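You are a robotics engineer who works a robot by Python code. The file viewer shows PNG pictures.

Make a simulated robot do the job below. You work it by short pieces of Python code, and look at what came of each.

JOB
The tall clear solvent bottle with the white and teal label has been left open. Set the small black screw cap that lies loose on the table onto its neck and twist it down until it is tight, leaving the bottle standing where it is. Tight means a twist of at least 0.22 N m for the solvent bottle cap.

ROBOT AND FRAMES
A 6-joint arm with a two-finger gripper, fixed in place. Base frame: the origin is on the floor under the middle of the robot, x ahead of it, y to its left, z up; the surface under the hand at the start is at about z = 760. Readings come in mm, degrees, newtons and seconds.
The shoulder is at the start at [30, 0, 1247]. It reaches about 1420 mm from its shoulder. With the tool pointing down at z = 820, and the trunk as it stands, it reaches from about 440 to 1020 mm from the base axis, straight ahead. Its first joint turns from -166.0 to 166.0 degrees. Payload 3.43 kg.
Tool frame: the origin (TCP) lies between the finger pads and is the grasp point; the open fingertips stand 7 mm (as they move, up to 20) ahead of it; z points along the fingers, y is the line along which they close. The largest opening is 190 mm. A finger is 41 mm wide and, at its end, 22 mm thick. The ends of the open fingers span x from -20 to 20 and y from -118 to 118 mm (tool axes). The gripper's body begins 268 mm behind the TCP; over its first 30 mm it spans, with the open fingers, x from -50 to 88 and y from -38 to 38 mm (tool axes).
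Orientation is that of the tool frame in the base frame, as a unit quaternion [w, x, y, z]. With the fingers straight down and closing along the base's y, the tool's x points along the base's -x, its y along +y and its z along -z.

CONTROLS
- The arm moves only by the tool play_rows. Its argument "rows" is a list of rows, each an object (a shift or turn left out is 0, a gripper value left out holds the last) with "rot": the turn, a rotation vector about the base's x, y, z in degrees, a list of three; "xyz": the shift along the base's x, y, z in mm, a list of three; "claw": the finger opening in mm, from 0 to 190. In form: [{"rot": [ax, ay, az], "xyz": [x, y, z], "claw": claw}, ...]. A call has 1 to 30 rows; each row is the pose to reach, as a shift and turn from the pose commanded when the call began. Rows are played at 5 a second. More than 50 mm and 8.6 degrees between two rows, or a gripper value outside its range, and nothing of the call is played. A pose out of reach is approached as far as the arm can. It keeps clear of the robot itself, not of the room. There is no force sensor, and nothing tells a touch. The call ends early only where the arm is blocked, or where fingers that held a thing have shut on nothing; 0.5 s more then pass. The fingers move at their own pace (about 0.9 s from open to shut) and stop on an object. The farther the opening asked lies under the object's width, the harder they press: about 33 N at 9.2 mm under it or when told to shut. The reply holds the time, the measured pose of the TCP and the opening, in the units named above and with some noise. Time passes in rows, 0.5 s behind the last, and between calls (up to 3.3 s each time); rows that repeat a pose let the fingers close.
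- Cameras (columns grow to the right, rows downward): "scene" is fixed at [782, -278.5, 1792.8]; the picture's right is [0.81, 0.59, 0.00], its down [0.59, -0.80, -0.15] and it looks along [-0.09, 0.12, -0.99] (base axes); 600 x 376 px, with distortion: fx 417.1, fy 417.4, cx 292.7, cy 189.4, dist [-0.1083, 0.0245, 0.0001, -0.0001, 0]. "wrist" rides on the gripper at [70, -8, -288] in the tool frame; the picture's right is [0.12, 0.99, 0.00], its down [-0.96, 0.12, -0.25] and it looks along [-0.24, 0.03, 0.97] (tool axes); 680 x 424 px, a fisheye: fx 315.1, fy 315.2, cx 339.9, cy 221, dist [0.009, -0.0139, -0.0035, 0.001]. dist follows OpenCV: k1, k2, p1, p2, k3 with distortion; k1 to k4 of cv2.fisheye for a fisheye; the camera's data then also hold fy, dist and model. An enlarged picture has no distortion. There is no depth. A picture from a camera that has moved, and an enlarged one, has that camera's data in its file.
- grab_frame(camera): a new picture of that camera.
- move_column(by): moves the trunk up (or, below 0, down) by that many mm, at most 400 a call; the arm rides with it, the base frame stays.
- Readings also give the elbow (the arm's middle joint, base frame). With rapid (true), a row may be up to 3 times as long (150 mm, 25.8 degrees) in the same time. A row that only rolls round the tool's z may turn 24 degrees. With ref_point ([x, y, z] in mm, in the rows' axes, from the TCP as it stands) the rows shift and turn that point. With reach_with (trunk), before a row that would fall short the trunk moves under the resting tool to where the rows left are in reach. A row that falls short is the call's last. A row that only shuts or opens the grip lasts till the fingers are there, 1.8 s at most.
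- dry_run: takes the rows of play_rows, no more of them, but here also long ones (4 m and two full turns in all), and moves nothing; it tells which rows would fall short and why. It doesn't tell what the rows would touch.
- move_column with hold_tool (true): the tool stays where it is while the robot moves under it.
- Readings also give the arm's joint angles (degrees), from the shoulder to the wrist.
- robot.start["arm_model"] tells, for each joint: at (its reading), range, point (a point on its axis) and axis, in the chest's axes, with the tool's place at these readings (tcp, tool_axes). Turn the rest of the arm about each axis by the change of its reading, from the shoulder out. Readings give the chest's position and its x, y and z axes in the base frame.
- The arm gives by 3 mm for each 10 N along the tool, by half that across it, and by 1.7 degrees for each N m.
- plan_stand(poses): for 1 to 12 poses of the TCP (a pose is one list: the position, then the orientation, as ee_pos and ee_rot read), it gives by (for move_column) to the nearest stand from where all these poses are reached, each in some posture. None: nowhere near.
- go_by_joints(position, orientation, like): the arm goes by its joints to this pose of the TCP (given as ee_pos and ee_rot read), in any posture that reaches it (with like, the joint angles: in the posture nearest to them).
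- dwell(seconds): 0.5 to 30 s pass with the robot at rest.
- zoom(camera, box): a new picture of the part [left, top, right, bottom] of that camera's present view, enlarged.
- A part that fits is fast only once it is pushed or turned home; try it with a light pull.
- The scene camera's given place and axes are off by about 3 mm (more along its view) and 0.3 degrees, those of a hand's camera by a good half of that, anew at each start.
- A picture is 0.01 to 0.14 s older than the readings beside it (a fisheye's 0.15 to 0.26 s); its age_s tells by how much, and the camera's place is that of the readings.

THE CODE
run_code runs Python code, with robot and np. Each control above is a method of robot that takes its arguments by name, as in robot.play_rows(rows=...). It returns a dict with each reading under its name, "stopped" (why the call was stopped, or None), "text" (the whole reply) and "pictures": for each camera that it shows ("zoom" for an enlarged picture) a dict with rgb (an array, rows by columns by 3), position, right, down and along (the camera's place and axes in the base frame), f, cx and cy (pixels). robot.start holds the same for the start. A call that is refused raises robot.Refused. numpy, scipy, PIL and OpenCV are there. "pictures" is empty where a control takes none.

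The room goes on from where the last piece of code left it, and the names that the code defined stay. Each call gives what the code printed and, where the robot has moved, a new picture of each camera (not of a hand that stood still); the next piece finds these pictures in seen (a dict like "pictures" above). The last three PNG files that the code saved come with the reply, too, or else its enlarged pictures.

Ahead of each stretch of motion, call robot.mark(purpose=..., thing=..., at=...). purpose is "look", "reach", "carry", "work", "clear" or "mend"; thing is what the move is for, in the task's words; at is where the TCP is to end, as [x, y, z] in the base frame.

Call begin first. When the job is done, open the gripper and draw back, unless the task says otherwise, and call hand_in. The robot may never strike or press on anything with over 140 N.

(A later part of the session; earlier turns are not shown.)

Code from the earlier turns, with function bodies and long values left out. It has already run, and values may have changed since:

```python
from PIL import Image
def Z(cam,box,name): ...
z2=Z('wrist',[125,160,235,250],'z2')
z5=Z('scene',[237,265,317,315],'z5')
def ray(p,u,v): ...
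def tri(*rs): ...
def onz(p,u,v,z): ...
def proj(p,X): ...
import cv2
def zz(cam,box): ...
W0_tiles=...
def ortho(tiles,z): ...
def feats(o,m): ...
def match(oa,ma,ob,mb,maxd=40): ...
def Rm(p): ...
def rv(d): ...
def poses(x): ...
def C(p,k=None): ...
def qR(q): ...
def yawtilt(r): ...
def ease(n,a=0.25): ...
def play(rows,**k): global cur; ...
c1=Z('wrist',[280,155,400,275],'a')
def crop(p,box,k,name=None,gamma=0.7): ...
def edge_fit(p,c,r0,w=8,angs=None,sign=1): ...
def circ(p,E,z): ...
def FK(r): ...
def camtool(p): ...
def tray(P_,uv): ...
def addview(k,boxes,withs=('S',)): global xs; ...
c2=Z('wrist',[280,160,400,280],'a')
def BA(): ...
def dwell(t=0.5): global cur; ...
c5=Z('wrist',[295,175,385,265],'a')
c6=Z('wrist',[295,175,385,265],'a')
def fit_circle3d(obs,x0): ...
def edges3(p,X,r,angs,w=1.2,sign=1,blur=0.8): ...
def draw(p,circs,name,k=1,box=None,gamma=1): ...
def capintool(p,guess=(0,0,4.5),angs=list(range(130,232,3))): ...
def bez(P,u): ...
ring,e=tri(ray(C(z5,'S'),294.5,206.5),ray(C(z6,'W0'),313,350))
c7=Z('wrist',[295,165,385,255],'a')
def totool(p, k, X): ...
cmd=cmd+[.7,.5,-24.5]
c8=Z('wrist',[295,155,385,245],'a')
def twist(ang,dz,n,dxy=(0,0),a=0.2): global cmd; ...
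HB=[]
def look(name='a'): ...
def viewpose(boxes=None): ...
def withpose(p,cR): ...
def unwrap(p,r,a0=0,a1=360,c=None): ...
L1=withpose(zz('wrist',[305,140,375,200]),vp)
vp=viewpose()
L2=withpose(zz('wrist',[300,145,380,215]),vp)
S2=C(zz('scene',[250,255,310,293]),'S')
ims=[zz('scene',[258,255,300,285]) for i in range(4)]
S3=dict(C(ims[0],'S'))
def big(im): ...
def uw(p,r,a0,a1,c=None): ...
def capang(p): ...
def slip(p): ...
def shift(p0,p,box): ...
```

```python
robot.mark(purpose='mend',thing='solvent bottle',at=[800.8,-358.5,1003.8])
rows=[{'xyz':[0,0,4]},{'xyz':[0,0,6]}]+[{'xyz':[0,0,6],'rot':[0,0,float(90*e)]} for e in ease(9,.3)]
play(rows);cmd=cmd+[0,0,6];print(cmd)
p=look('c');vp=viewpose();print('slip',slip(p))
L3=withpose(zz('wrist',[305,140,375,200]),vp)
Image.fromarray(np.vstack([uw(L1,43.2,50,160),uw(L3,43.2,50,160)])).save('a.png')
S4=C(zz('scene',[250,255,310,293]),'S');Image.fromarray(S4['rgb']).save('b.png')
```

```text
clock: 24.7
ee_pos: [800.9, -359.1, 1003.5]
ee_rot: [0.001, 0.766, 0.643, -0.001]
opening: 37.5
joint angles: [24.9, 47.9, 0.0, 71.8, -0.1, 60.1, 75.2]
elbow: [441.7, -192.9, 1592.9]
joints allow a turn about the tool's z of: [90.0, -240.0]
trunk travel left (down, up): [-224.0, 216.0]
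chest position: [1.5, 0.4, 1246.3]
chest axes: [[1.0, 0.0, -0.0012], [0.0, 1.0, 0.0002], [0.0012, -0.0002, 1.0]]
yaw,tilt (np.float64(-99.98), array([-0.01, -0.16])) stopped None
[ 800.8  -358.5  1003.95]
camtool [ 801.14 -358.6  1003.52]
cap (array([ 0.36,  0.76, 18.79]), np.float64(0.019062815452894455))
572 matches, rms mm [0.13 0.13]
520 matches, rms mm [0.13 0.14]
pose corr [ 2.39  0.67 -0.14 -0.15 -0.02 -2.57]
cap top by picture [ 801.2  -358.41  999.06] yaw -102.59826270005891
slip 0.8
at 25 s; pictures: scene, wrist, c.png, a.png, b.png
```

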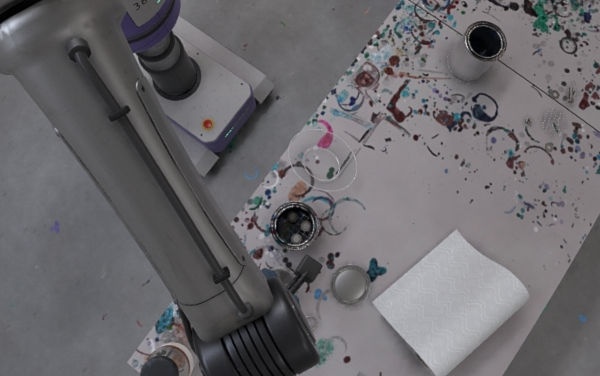

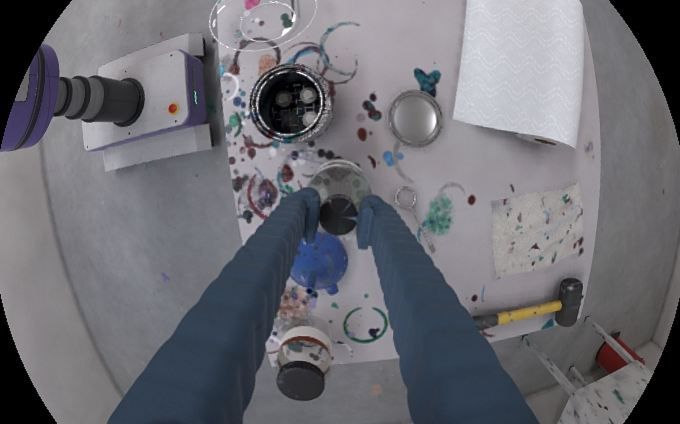

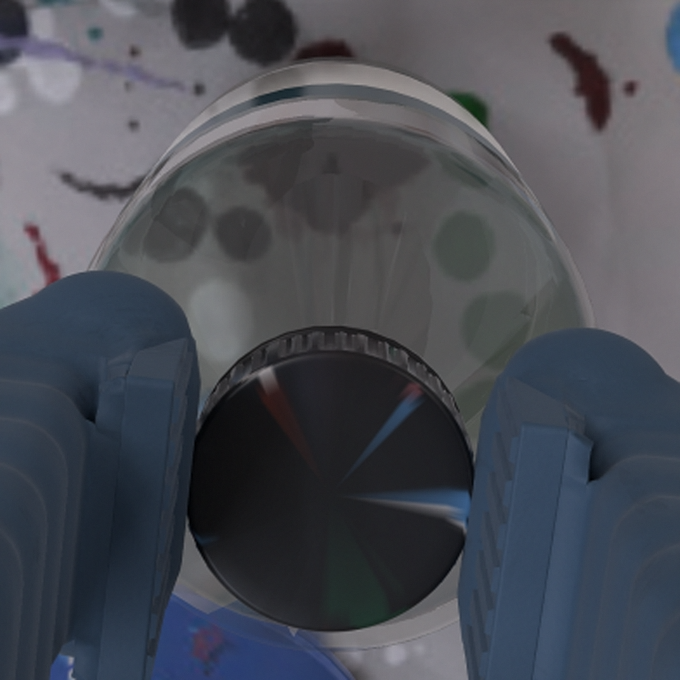

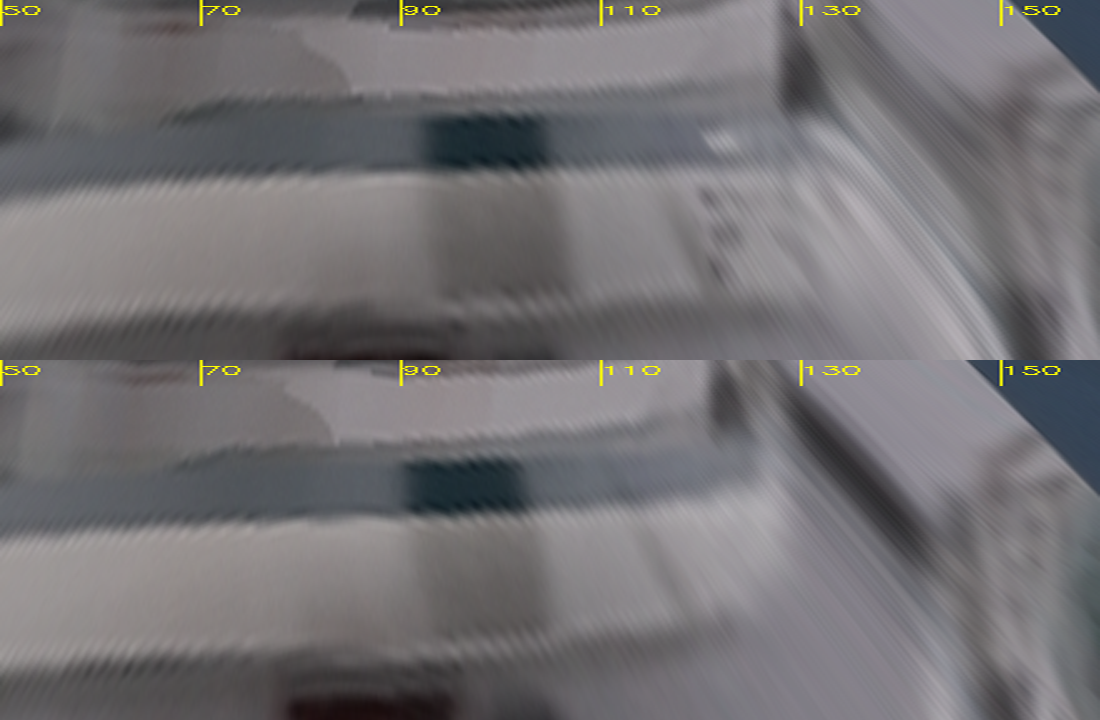

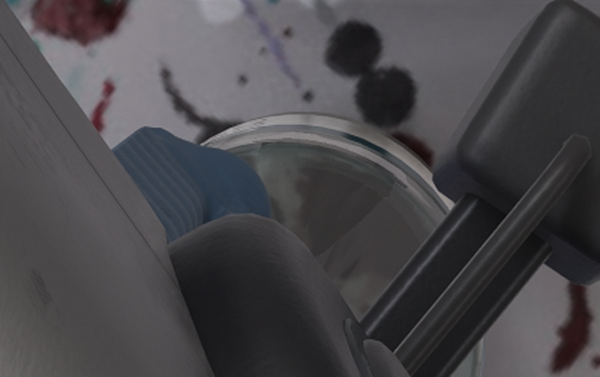

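```python
def scenelabel():
    ims=[zz('scene',[258,255,300,285]) for i in range(3)]
    S=dict(C(ims[0],'S'));S['rgb']=np.mean([i['rgb'] for i in ims],0).astype(np.uint8);return S
S4=scenelabel()
robot.mark(purpose='work',thing='small black screw cap',at=[800.8,-358.5,1003])
rows=[{'xyz':[0,0,z],'claw':25} for z in(-4,-8,-11,-12.5)]+[{'xyz':[0,0,-12.5],'rot':[0,0,-a]} for a in(1,4,8,12,16,20,24,27,29,30)]
play(rows);cmd=cmd+[0,0,-12.5];print(cmd)
p=look('c');vp=viewpose();print('slip',slip(p),shift(HB[1],p,(95,365,165,440)),shift(HB[1],p,(510,410,600,480)))
R=camtool(p)[1];print('yaw',np.degrees(np.arctan2(-R[1,0],-R[0,0])))
S5=scenelabel();Image.fromarray(S5['rgb']).save('b.png')
Image.fromarray(np.vstack([uw(C(z5,'S'),43.2,70,180),uw(S4,43.2,70,180),uw(S5,43.2,70,180)])).save('a.png')
```

```text
clock: 27.7
ee_pos: [802.0, -359.4, 1004.1]
ee_rot: [0.002, 0.903, 0.43, -0.002]
opening: 37.5
joint angles: [24.9, 48.2, 0.0, 71.4, -0.3, 60.3, 104.4]
elbow: [444.8, -192.1, 1592.1]
joints allow a turn about the tool's z of: [60.0, -270.0]
trunk travel left (down, up): [-224.0, 216.0]
chest position: [-0.4, 1.0, 1244.7]
chest axes: [[1.0, 0.0, 0.0003], [0.0, 1.0, -0.0003], [-0.0003, 0.0003, 1.0]]
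yaw,tilt (np.float64(-129.07), array([-0.11, -0.31])) stopped None
[ 800.8  -358.5   991.45]
camtool [ 801.15 -359.87 1002.46]
cap (array([ 0.36,  0.71, 18.75]), np.float64(0.023290654810312006))
631 matches, rms mm [0.16 0.13]
630 matches, rms mm [0.17 0.14]
pose corr [-1.71  1.4   0.89 -0.04 -0.06  0.27]
cap top by picture [ 800.6  -359.25  998.86] yaw -128.89460356931738
slip 0.8 [1.43 0.19] [-1.14 -0.24]
yaw -129.16043597566315
at 28 s; pictures: scene, wrist, c.png, b.png, a.png
```

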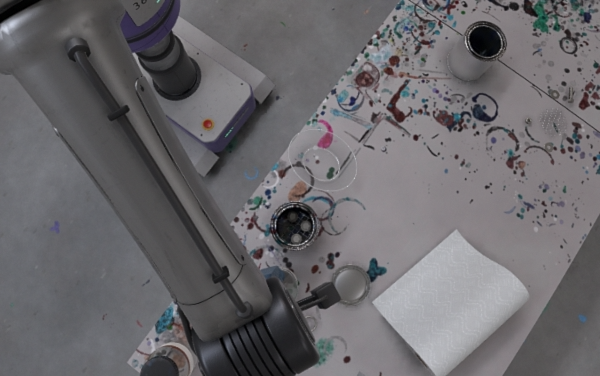

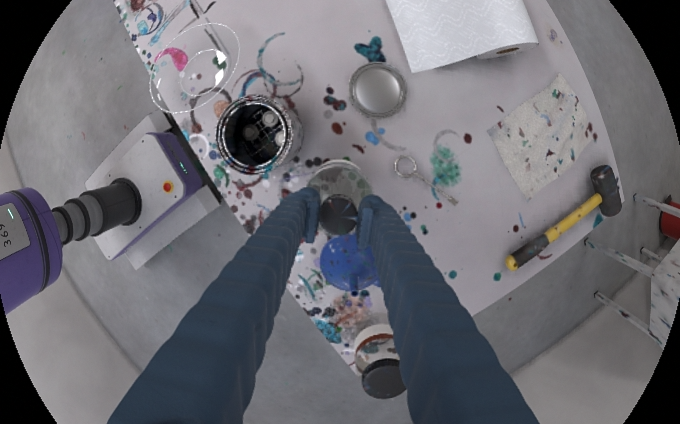

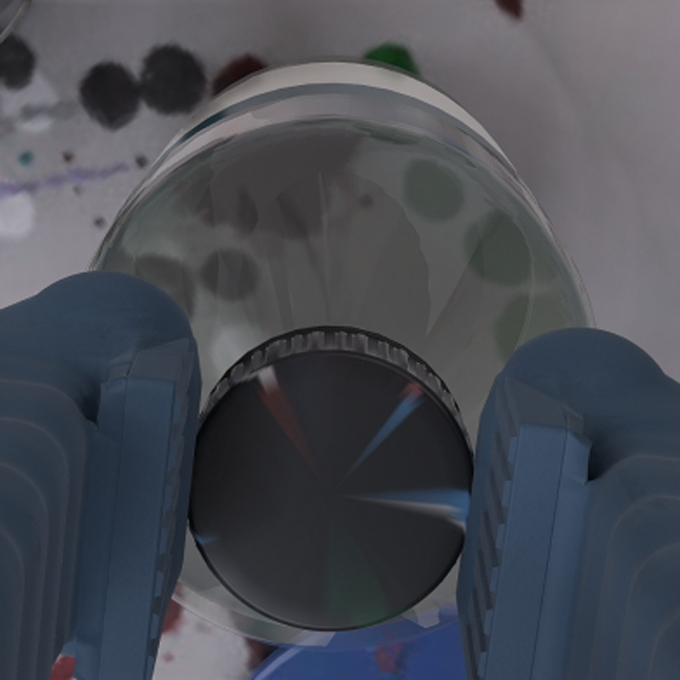

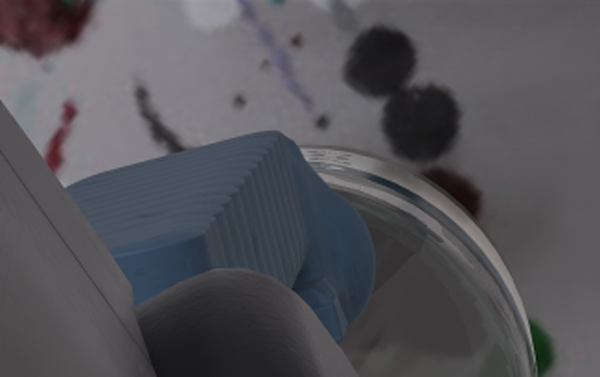

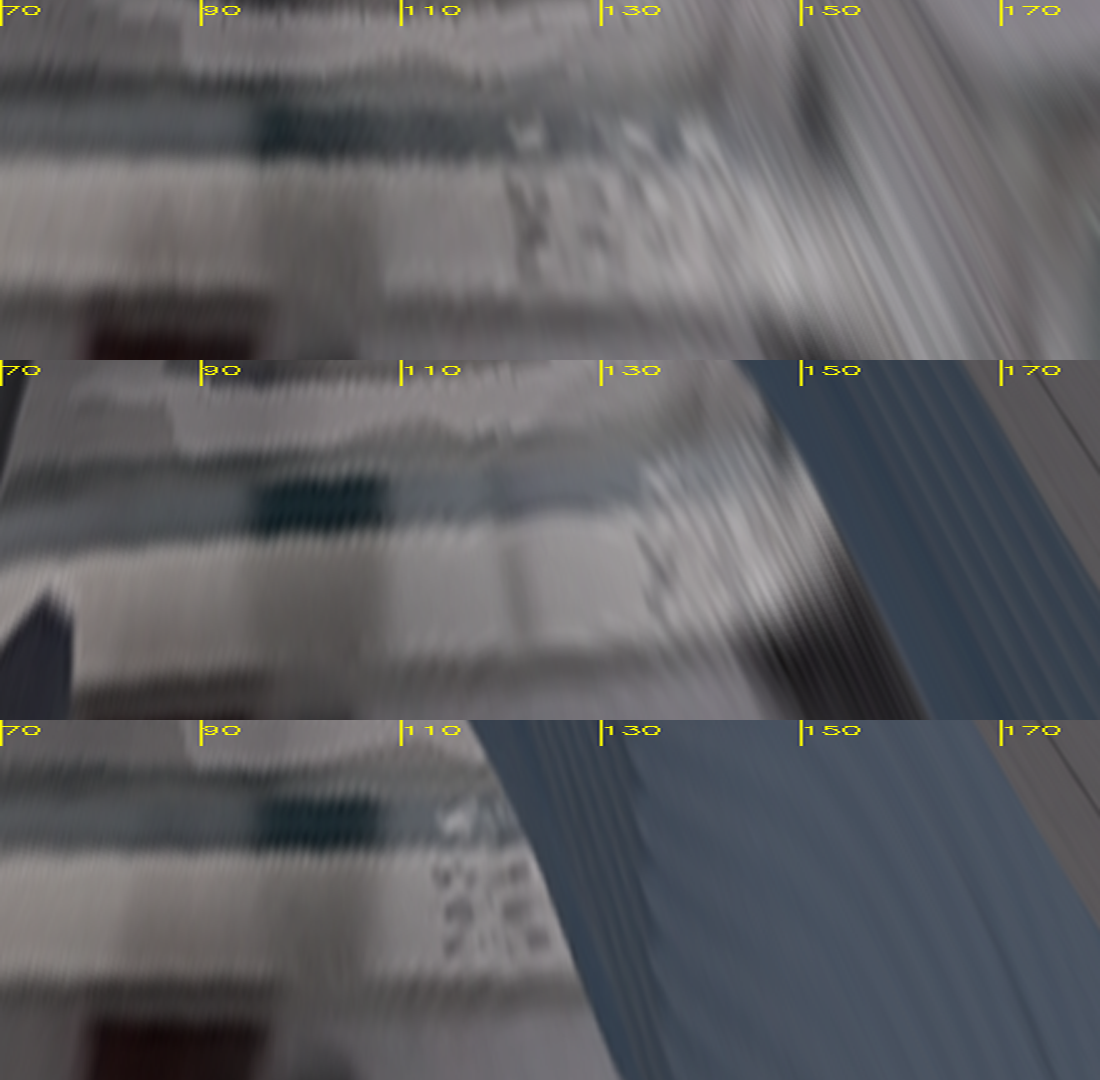

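```python
dwell()
p=look('c');vp=viewpose();print('slip',slip(p))
R=camtool(p)[1];print('yaw',np.degrees(np.arctan2(-R[1,0],-R[0,0])))
```

```text
clock: 28.2
ee_pos: [802.0, -359.4, 1004.1]
ee_rot: [0.002, 0.904, 0.428, -0.001]
opening: 37.5
joint angles: [24.9, 48.2, 0.0, 71.4, -0.3, 60.3, 104.5]
elbow: [444.8, -192.1, 1592.1]
trunk travel left (down, up): [-224.0, 216.0]
chest position: [-0.4, 1.0, 1244.7]
chest axes: [[1.0, 0.0, 0.0003], [0.0, 1.0, -0.0003], [-0.0003, 0.0003, 1.0]]
(np.float64(-129.33), array([-0.01, -0.26]))
camtool [ 801.25 -359.97 1002.44]
cap (array([ 0.34,  0.7 , 18.72]), np.float64(0.030823121200329595))
613 matches, rms mm [0.16 0.13]
577 matches, rms mm [0.17 0.16]
pose corr [-1.03  1.2   0.83 -0.02  0.    0.  ]
cap top by picture [ 800.79 -359.27  998.8 ] yaw -129.30861341661625
slip 0.7
yaw -129.31046722196575
at 28 s; pictures: scene, wrist, c.png
```

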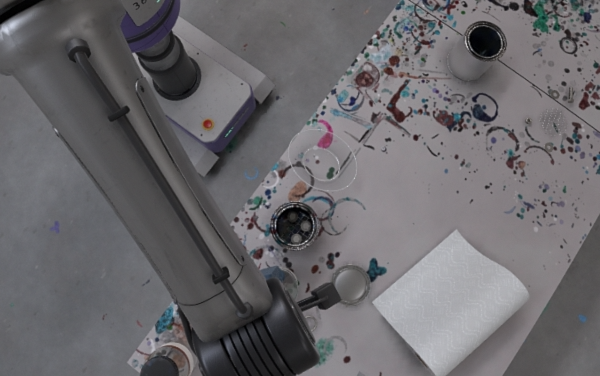

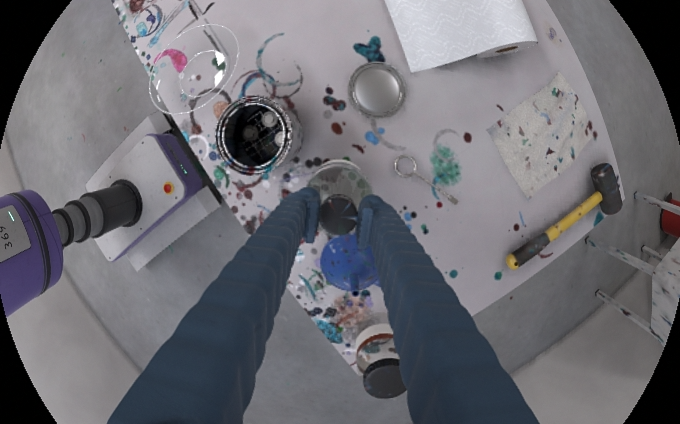

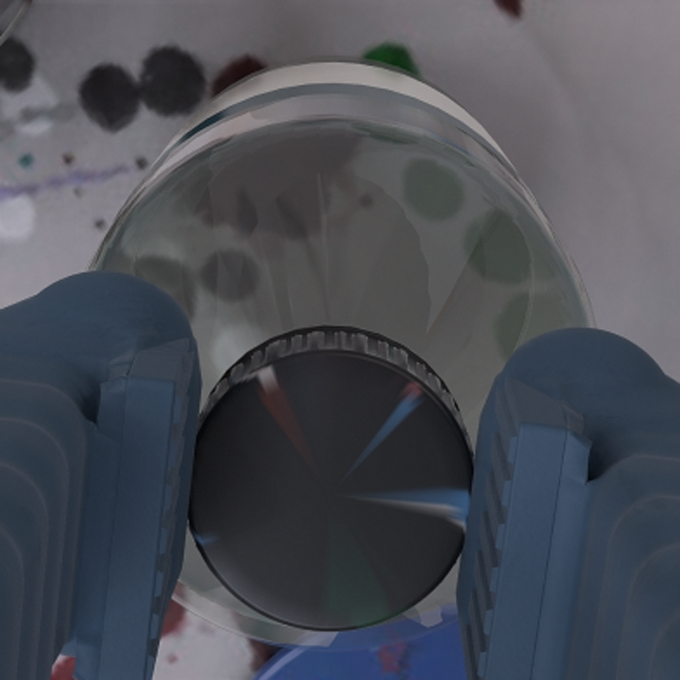

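```python
rows=[{'xyz':[0,0.3,-3.5]},{'xyz':[0,0.6,-6.5]},{'xyz':[0,0.7,-7.5]}]+[{'xyz':[0,0.7,-7.5],'rot':[0,0,-a]} for a in(1,4,7,10,13,15,16)]
play(rows);cmd=cmd+[0,0.7,-7.5];print(cmd)
p=look('c');vp=viewpose();print('slip',slip(p))
R=camtool(p)[1];print('yaw',np.degrees(np.arctan2(-R[1,0],-R[0,0])))
S6=scenelabel();Image.fromarray(S6['rgb']).save('b.png')
Image.fromarray(np.vstack([uw(S5,43.2,70,180),uw(S6,43.2,70,180)])).save('a.png')
```

```text
clock: 30.5
ee_pos: [799.5, -357.5, 1003.8]
ee_rot: [0.002, 0.954, 0.301, 0.002]
opening: 37.5
joint angles: [25.0, 48.1, 0.0, 71.8, 0.1, 59.8, 119.9]
elbow: [440.9, -193.2, 1593.9]
joints allow a turn about the tool's z of: [50.0, -290.0]
trunk travel left (down, up): [-224.0, 216.0]
chest position: [-2.0, 0.1, 1245.4]
chest axes: [[1.0, 0.0, 0.0012], [0.0, 1.0, -0.0007], [-0.0012, 0.0007, 1.0]]
yaw,tilt (np.float64(-144.98), array([ 0.29, -0.15])) stopped None
[ 800.8  -357.8   983.95]
camtool [ 799.3  -358.99 1002.5 ]
cap (array([ 0.13,  0.74, 18.61]), np.float64(0.02774010735088872))
540 matches, rms mm [0.16 0.13]
513 matches, rms mm [0.14 0.16]
pose corr [-1.13  2.87  0.74 -0.07 -0.03  1.12]
cap top by picture [ 799.75 -358.03  998.78] yaw -143.95226426421243
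slip -0.3
yaw -145.07414576467156
at 30 s; pictures: scene, wrist, c.png, b.png, a.png
```

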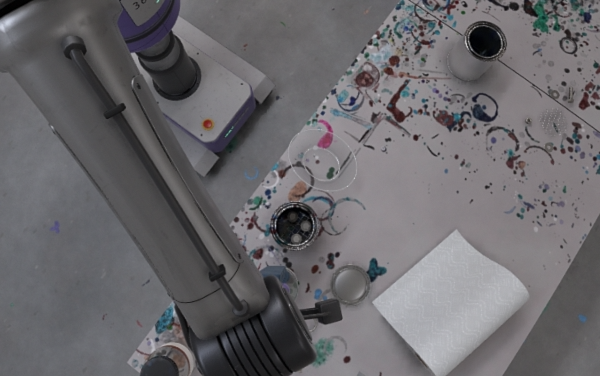

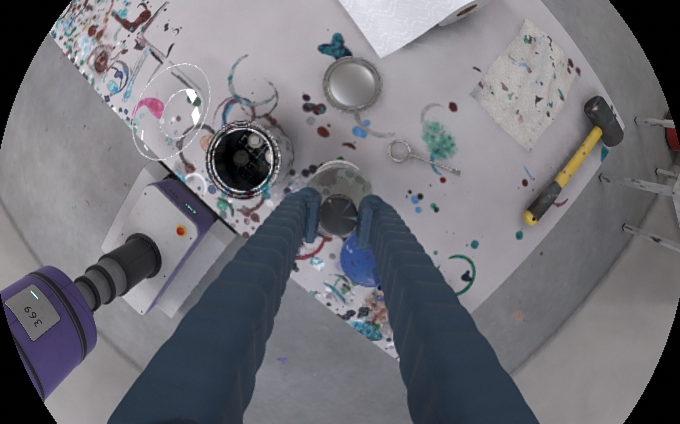

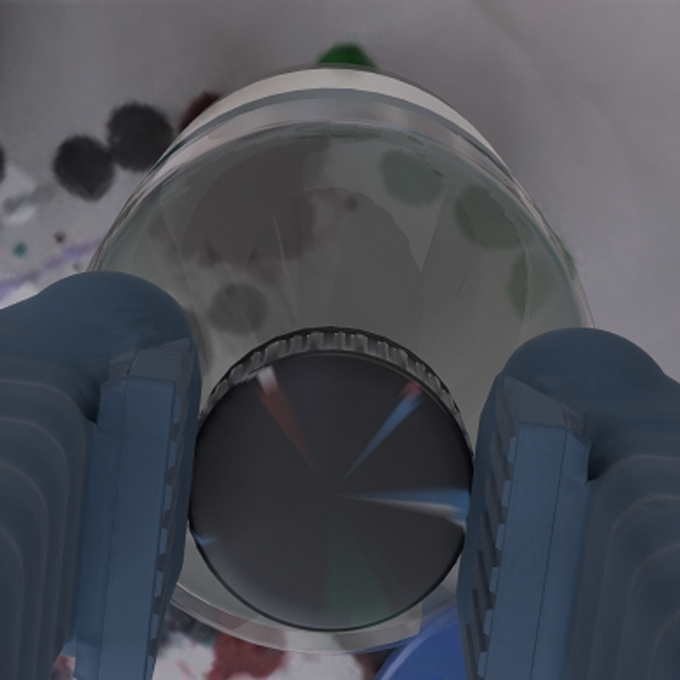

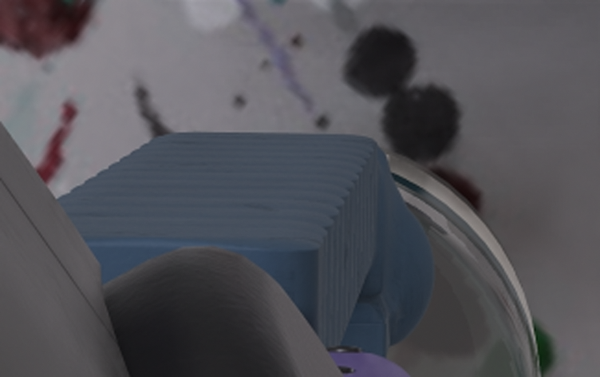

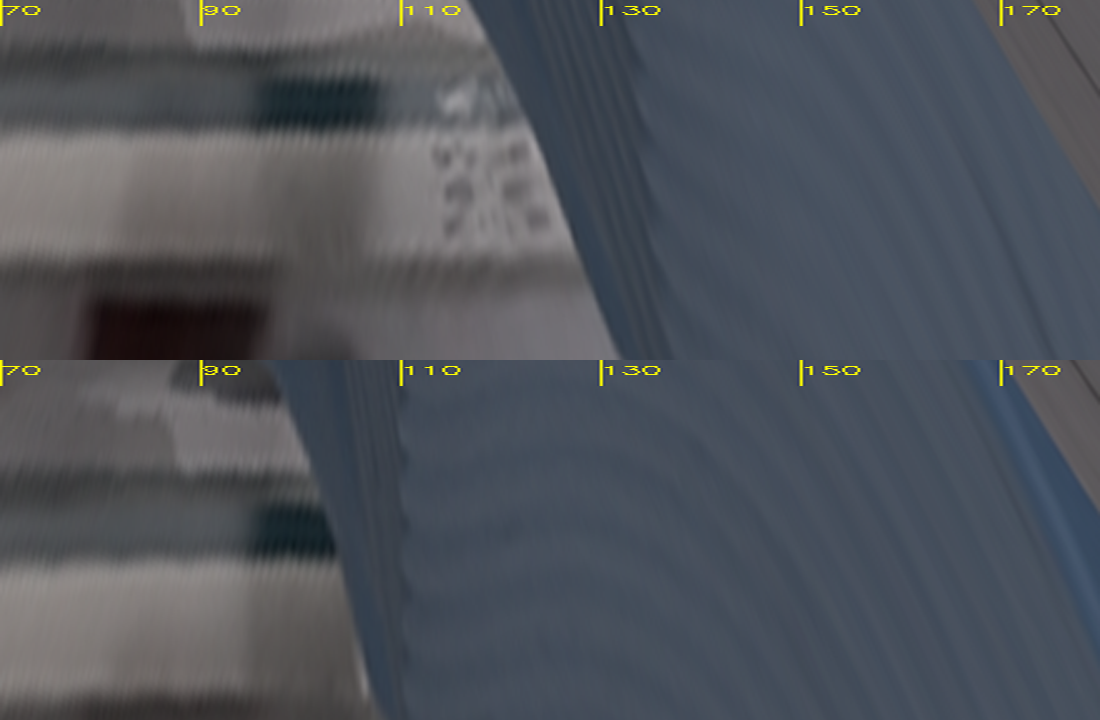

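```python
robot.mark(purpose='clear',thing='small black screw cap',at=[751,-208,1134])
rows=[{'xyz':[0,0,9]},{'xyz':[0,0,16]},{'xyz':[0,0,18],'rot':[0,0,0.5]},{'xyz':[0,0,18],'rot':[0,0,0.5],'claw':70}]
P=[np.array([0,0,18.]),np.array([0,0,110.]),np.array([-12,35,150.]),np.array([-50,150,150.])]
rows+=[{'xyz':bez(P,e).tolist(),'rot':[0,0,0.5],'claw':70} for e in ease(11,.35)]
print(np.array([r['xyz'] for r in rows])+cmd)
play(rows)
F1=Z('scene',[237,265,317,315],'b')
```

```text
[[ 800.8  -357.8   992.95]
 [ 800.8  -357.8   999.95]
 [ 800.8  -357.8  1001.95]
 [ 800.8  -357.8  1001.95]
 [ 800.79 -357.76 1007.04]
 [ 800.6  -357.21 1021.44]
 [ 799.76 -354.74 1043.29]
 [ 797.38 -347.72 1069.56]
 [ 792.95 -334.58 1093.03]
 [ 786.41 -315.05 1111.01]
 [ 777.52 -288.39 1123.69]
 [ 767.28 -257.58 1130.75]
 [ 758.57 -231.31 1133.33]
 [ 752.79 -213.82 1133.91]
 [ 750.8  -207.8  1133.95]]
clock: 34.2
ee_pos: [751.2, -206.9, 1135.9]
ee_rot: [-0.001, 0.955, 0.297, -0.001]
opening: 69.6
joint angles: [16.0, 32.5, 0.0, 83.7, 0.0, 63.8, 129.5]
elbow: [362.1, -96.6, 1705.4]
joints allow a turn about the tool's z of: [40.0, -300.0]
trunk travel left (down, up): [-224.0, 216.0]
chest position: [0.5, 0.6, 1245.6]
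chest axes: [[1.0, 0.0, -0.0009], [0.0, 1.0, 0.0001], [0.0009, -0.0001, 1.0]]
yaw,tilt (np.float64(-145.45), array([-0.14,  0.08])) stopped None
b (377, 600, 3) {'position': array([ 782. , -278.5, 1792.8]), 'right': array([0.81, 0.59, 0.  ]), 'down': array([ 0.59, -0.8 , -0.15]), 'along': array([-0.09,  0.12, -0.99]), 'f': 3075.3, 'cx': 417.2, 'cy': -559.4, 'age_s': 0.113}
at 34 s; pictures: scene, wrist, b.png
```

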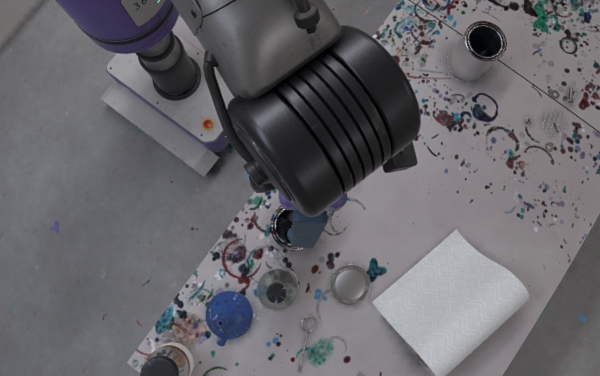

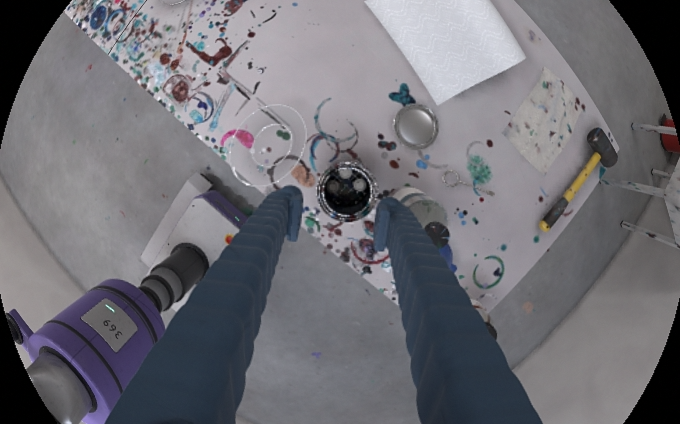

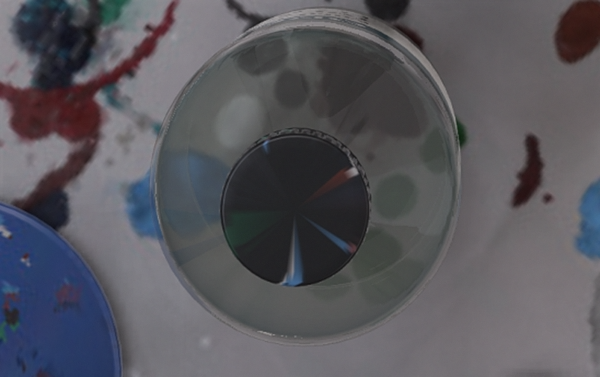

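```python
F2=Z('wrist',[385,180,460,255],'b')
S7=scenelabel()
Image.fromarray(np.vstack([uw(C(z5,'S'),43.2,70,180),uw(S7,43.2,70,180,ring+[-.3,1,0])])).save('a.png')
print(circ(C(F1,'S'),edges3(C(F1,'S'),[800.3,-357.6,998.8],18.6,range(190,370,4),w=2),998.8))
```

```text
b (680, 680, 3) {'position': array([ 804.5, -160. , 1423.3]), 'right': array([ 0.66, -0.75, -0.  ]), 'down': array([-0.73, -0.64,  0.25]), 'along': array([-0.19, -0.16, -0.97]), 'f': 2536.7, 'cx': -353.2, 'cy': 369.9, 'age_s': 0.199}
(array([ 800.55, -357.28,   18.71]), np.float64(0.02135892152603347))
at 34 s; pictures: b.png, a.png
```

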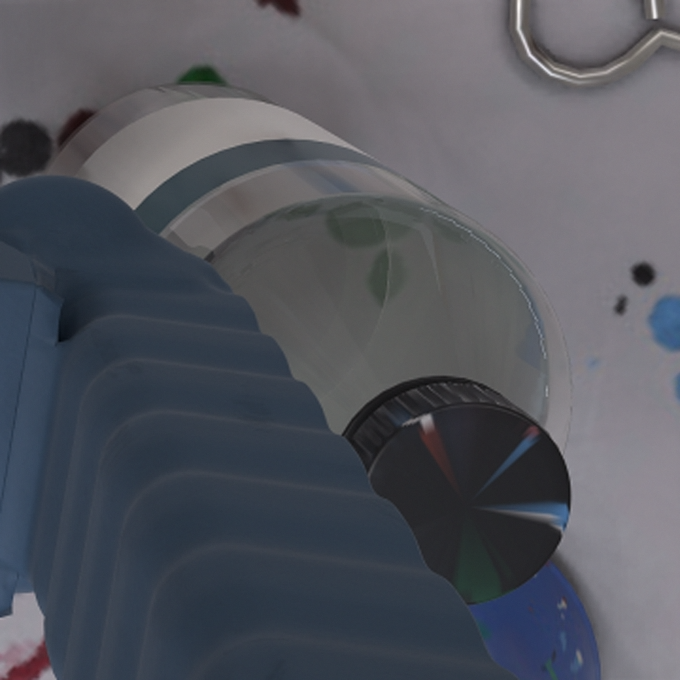

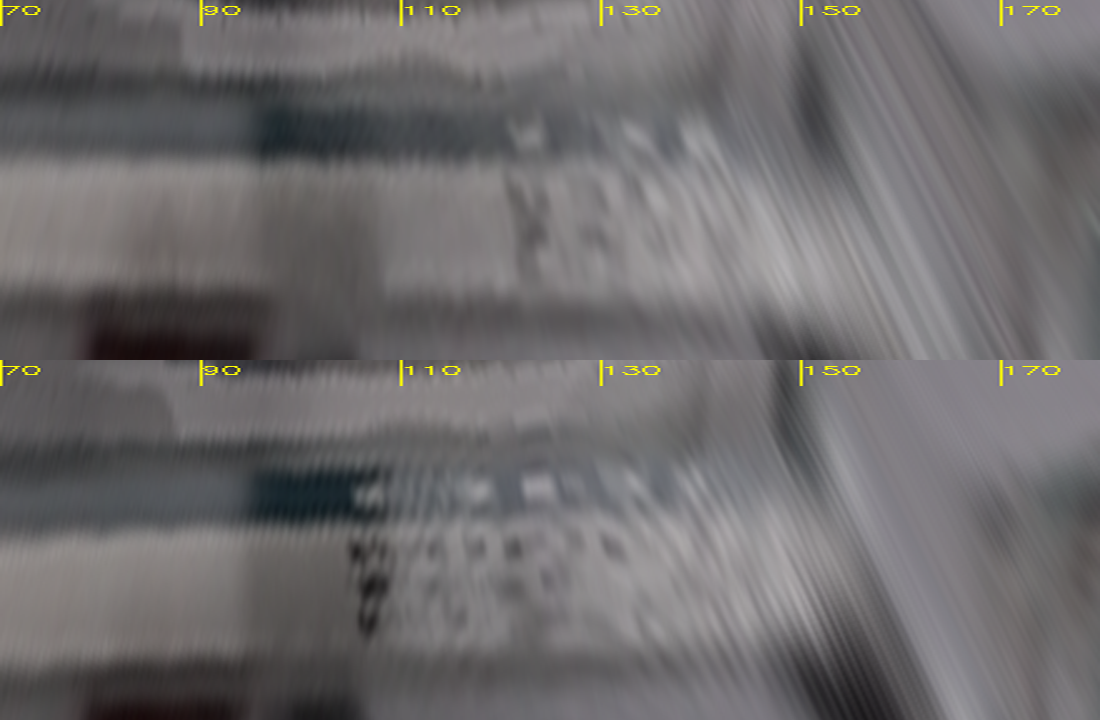

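Request:
hand_in()

```text
Handed in.
```

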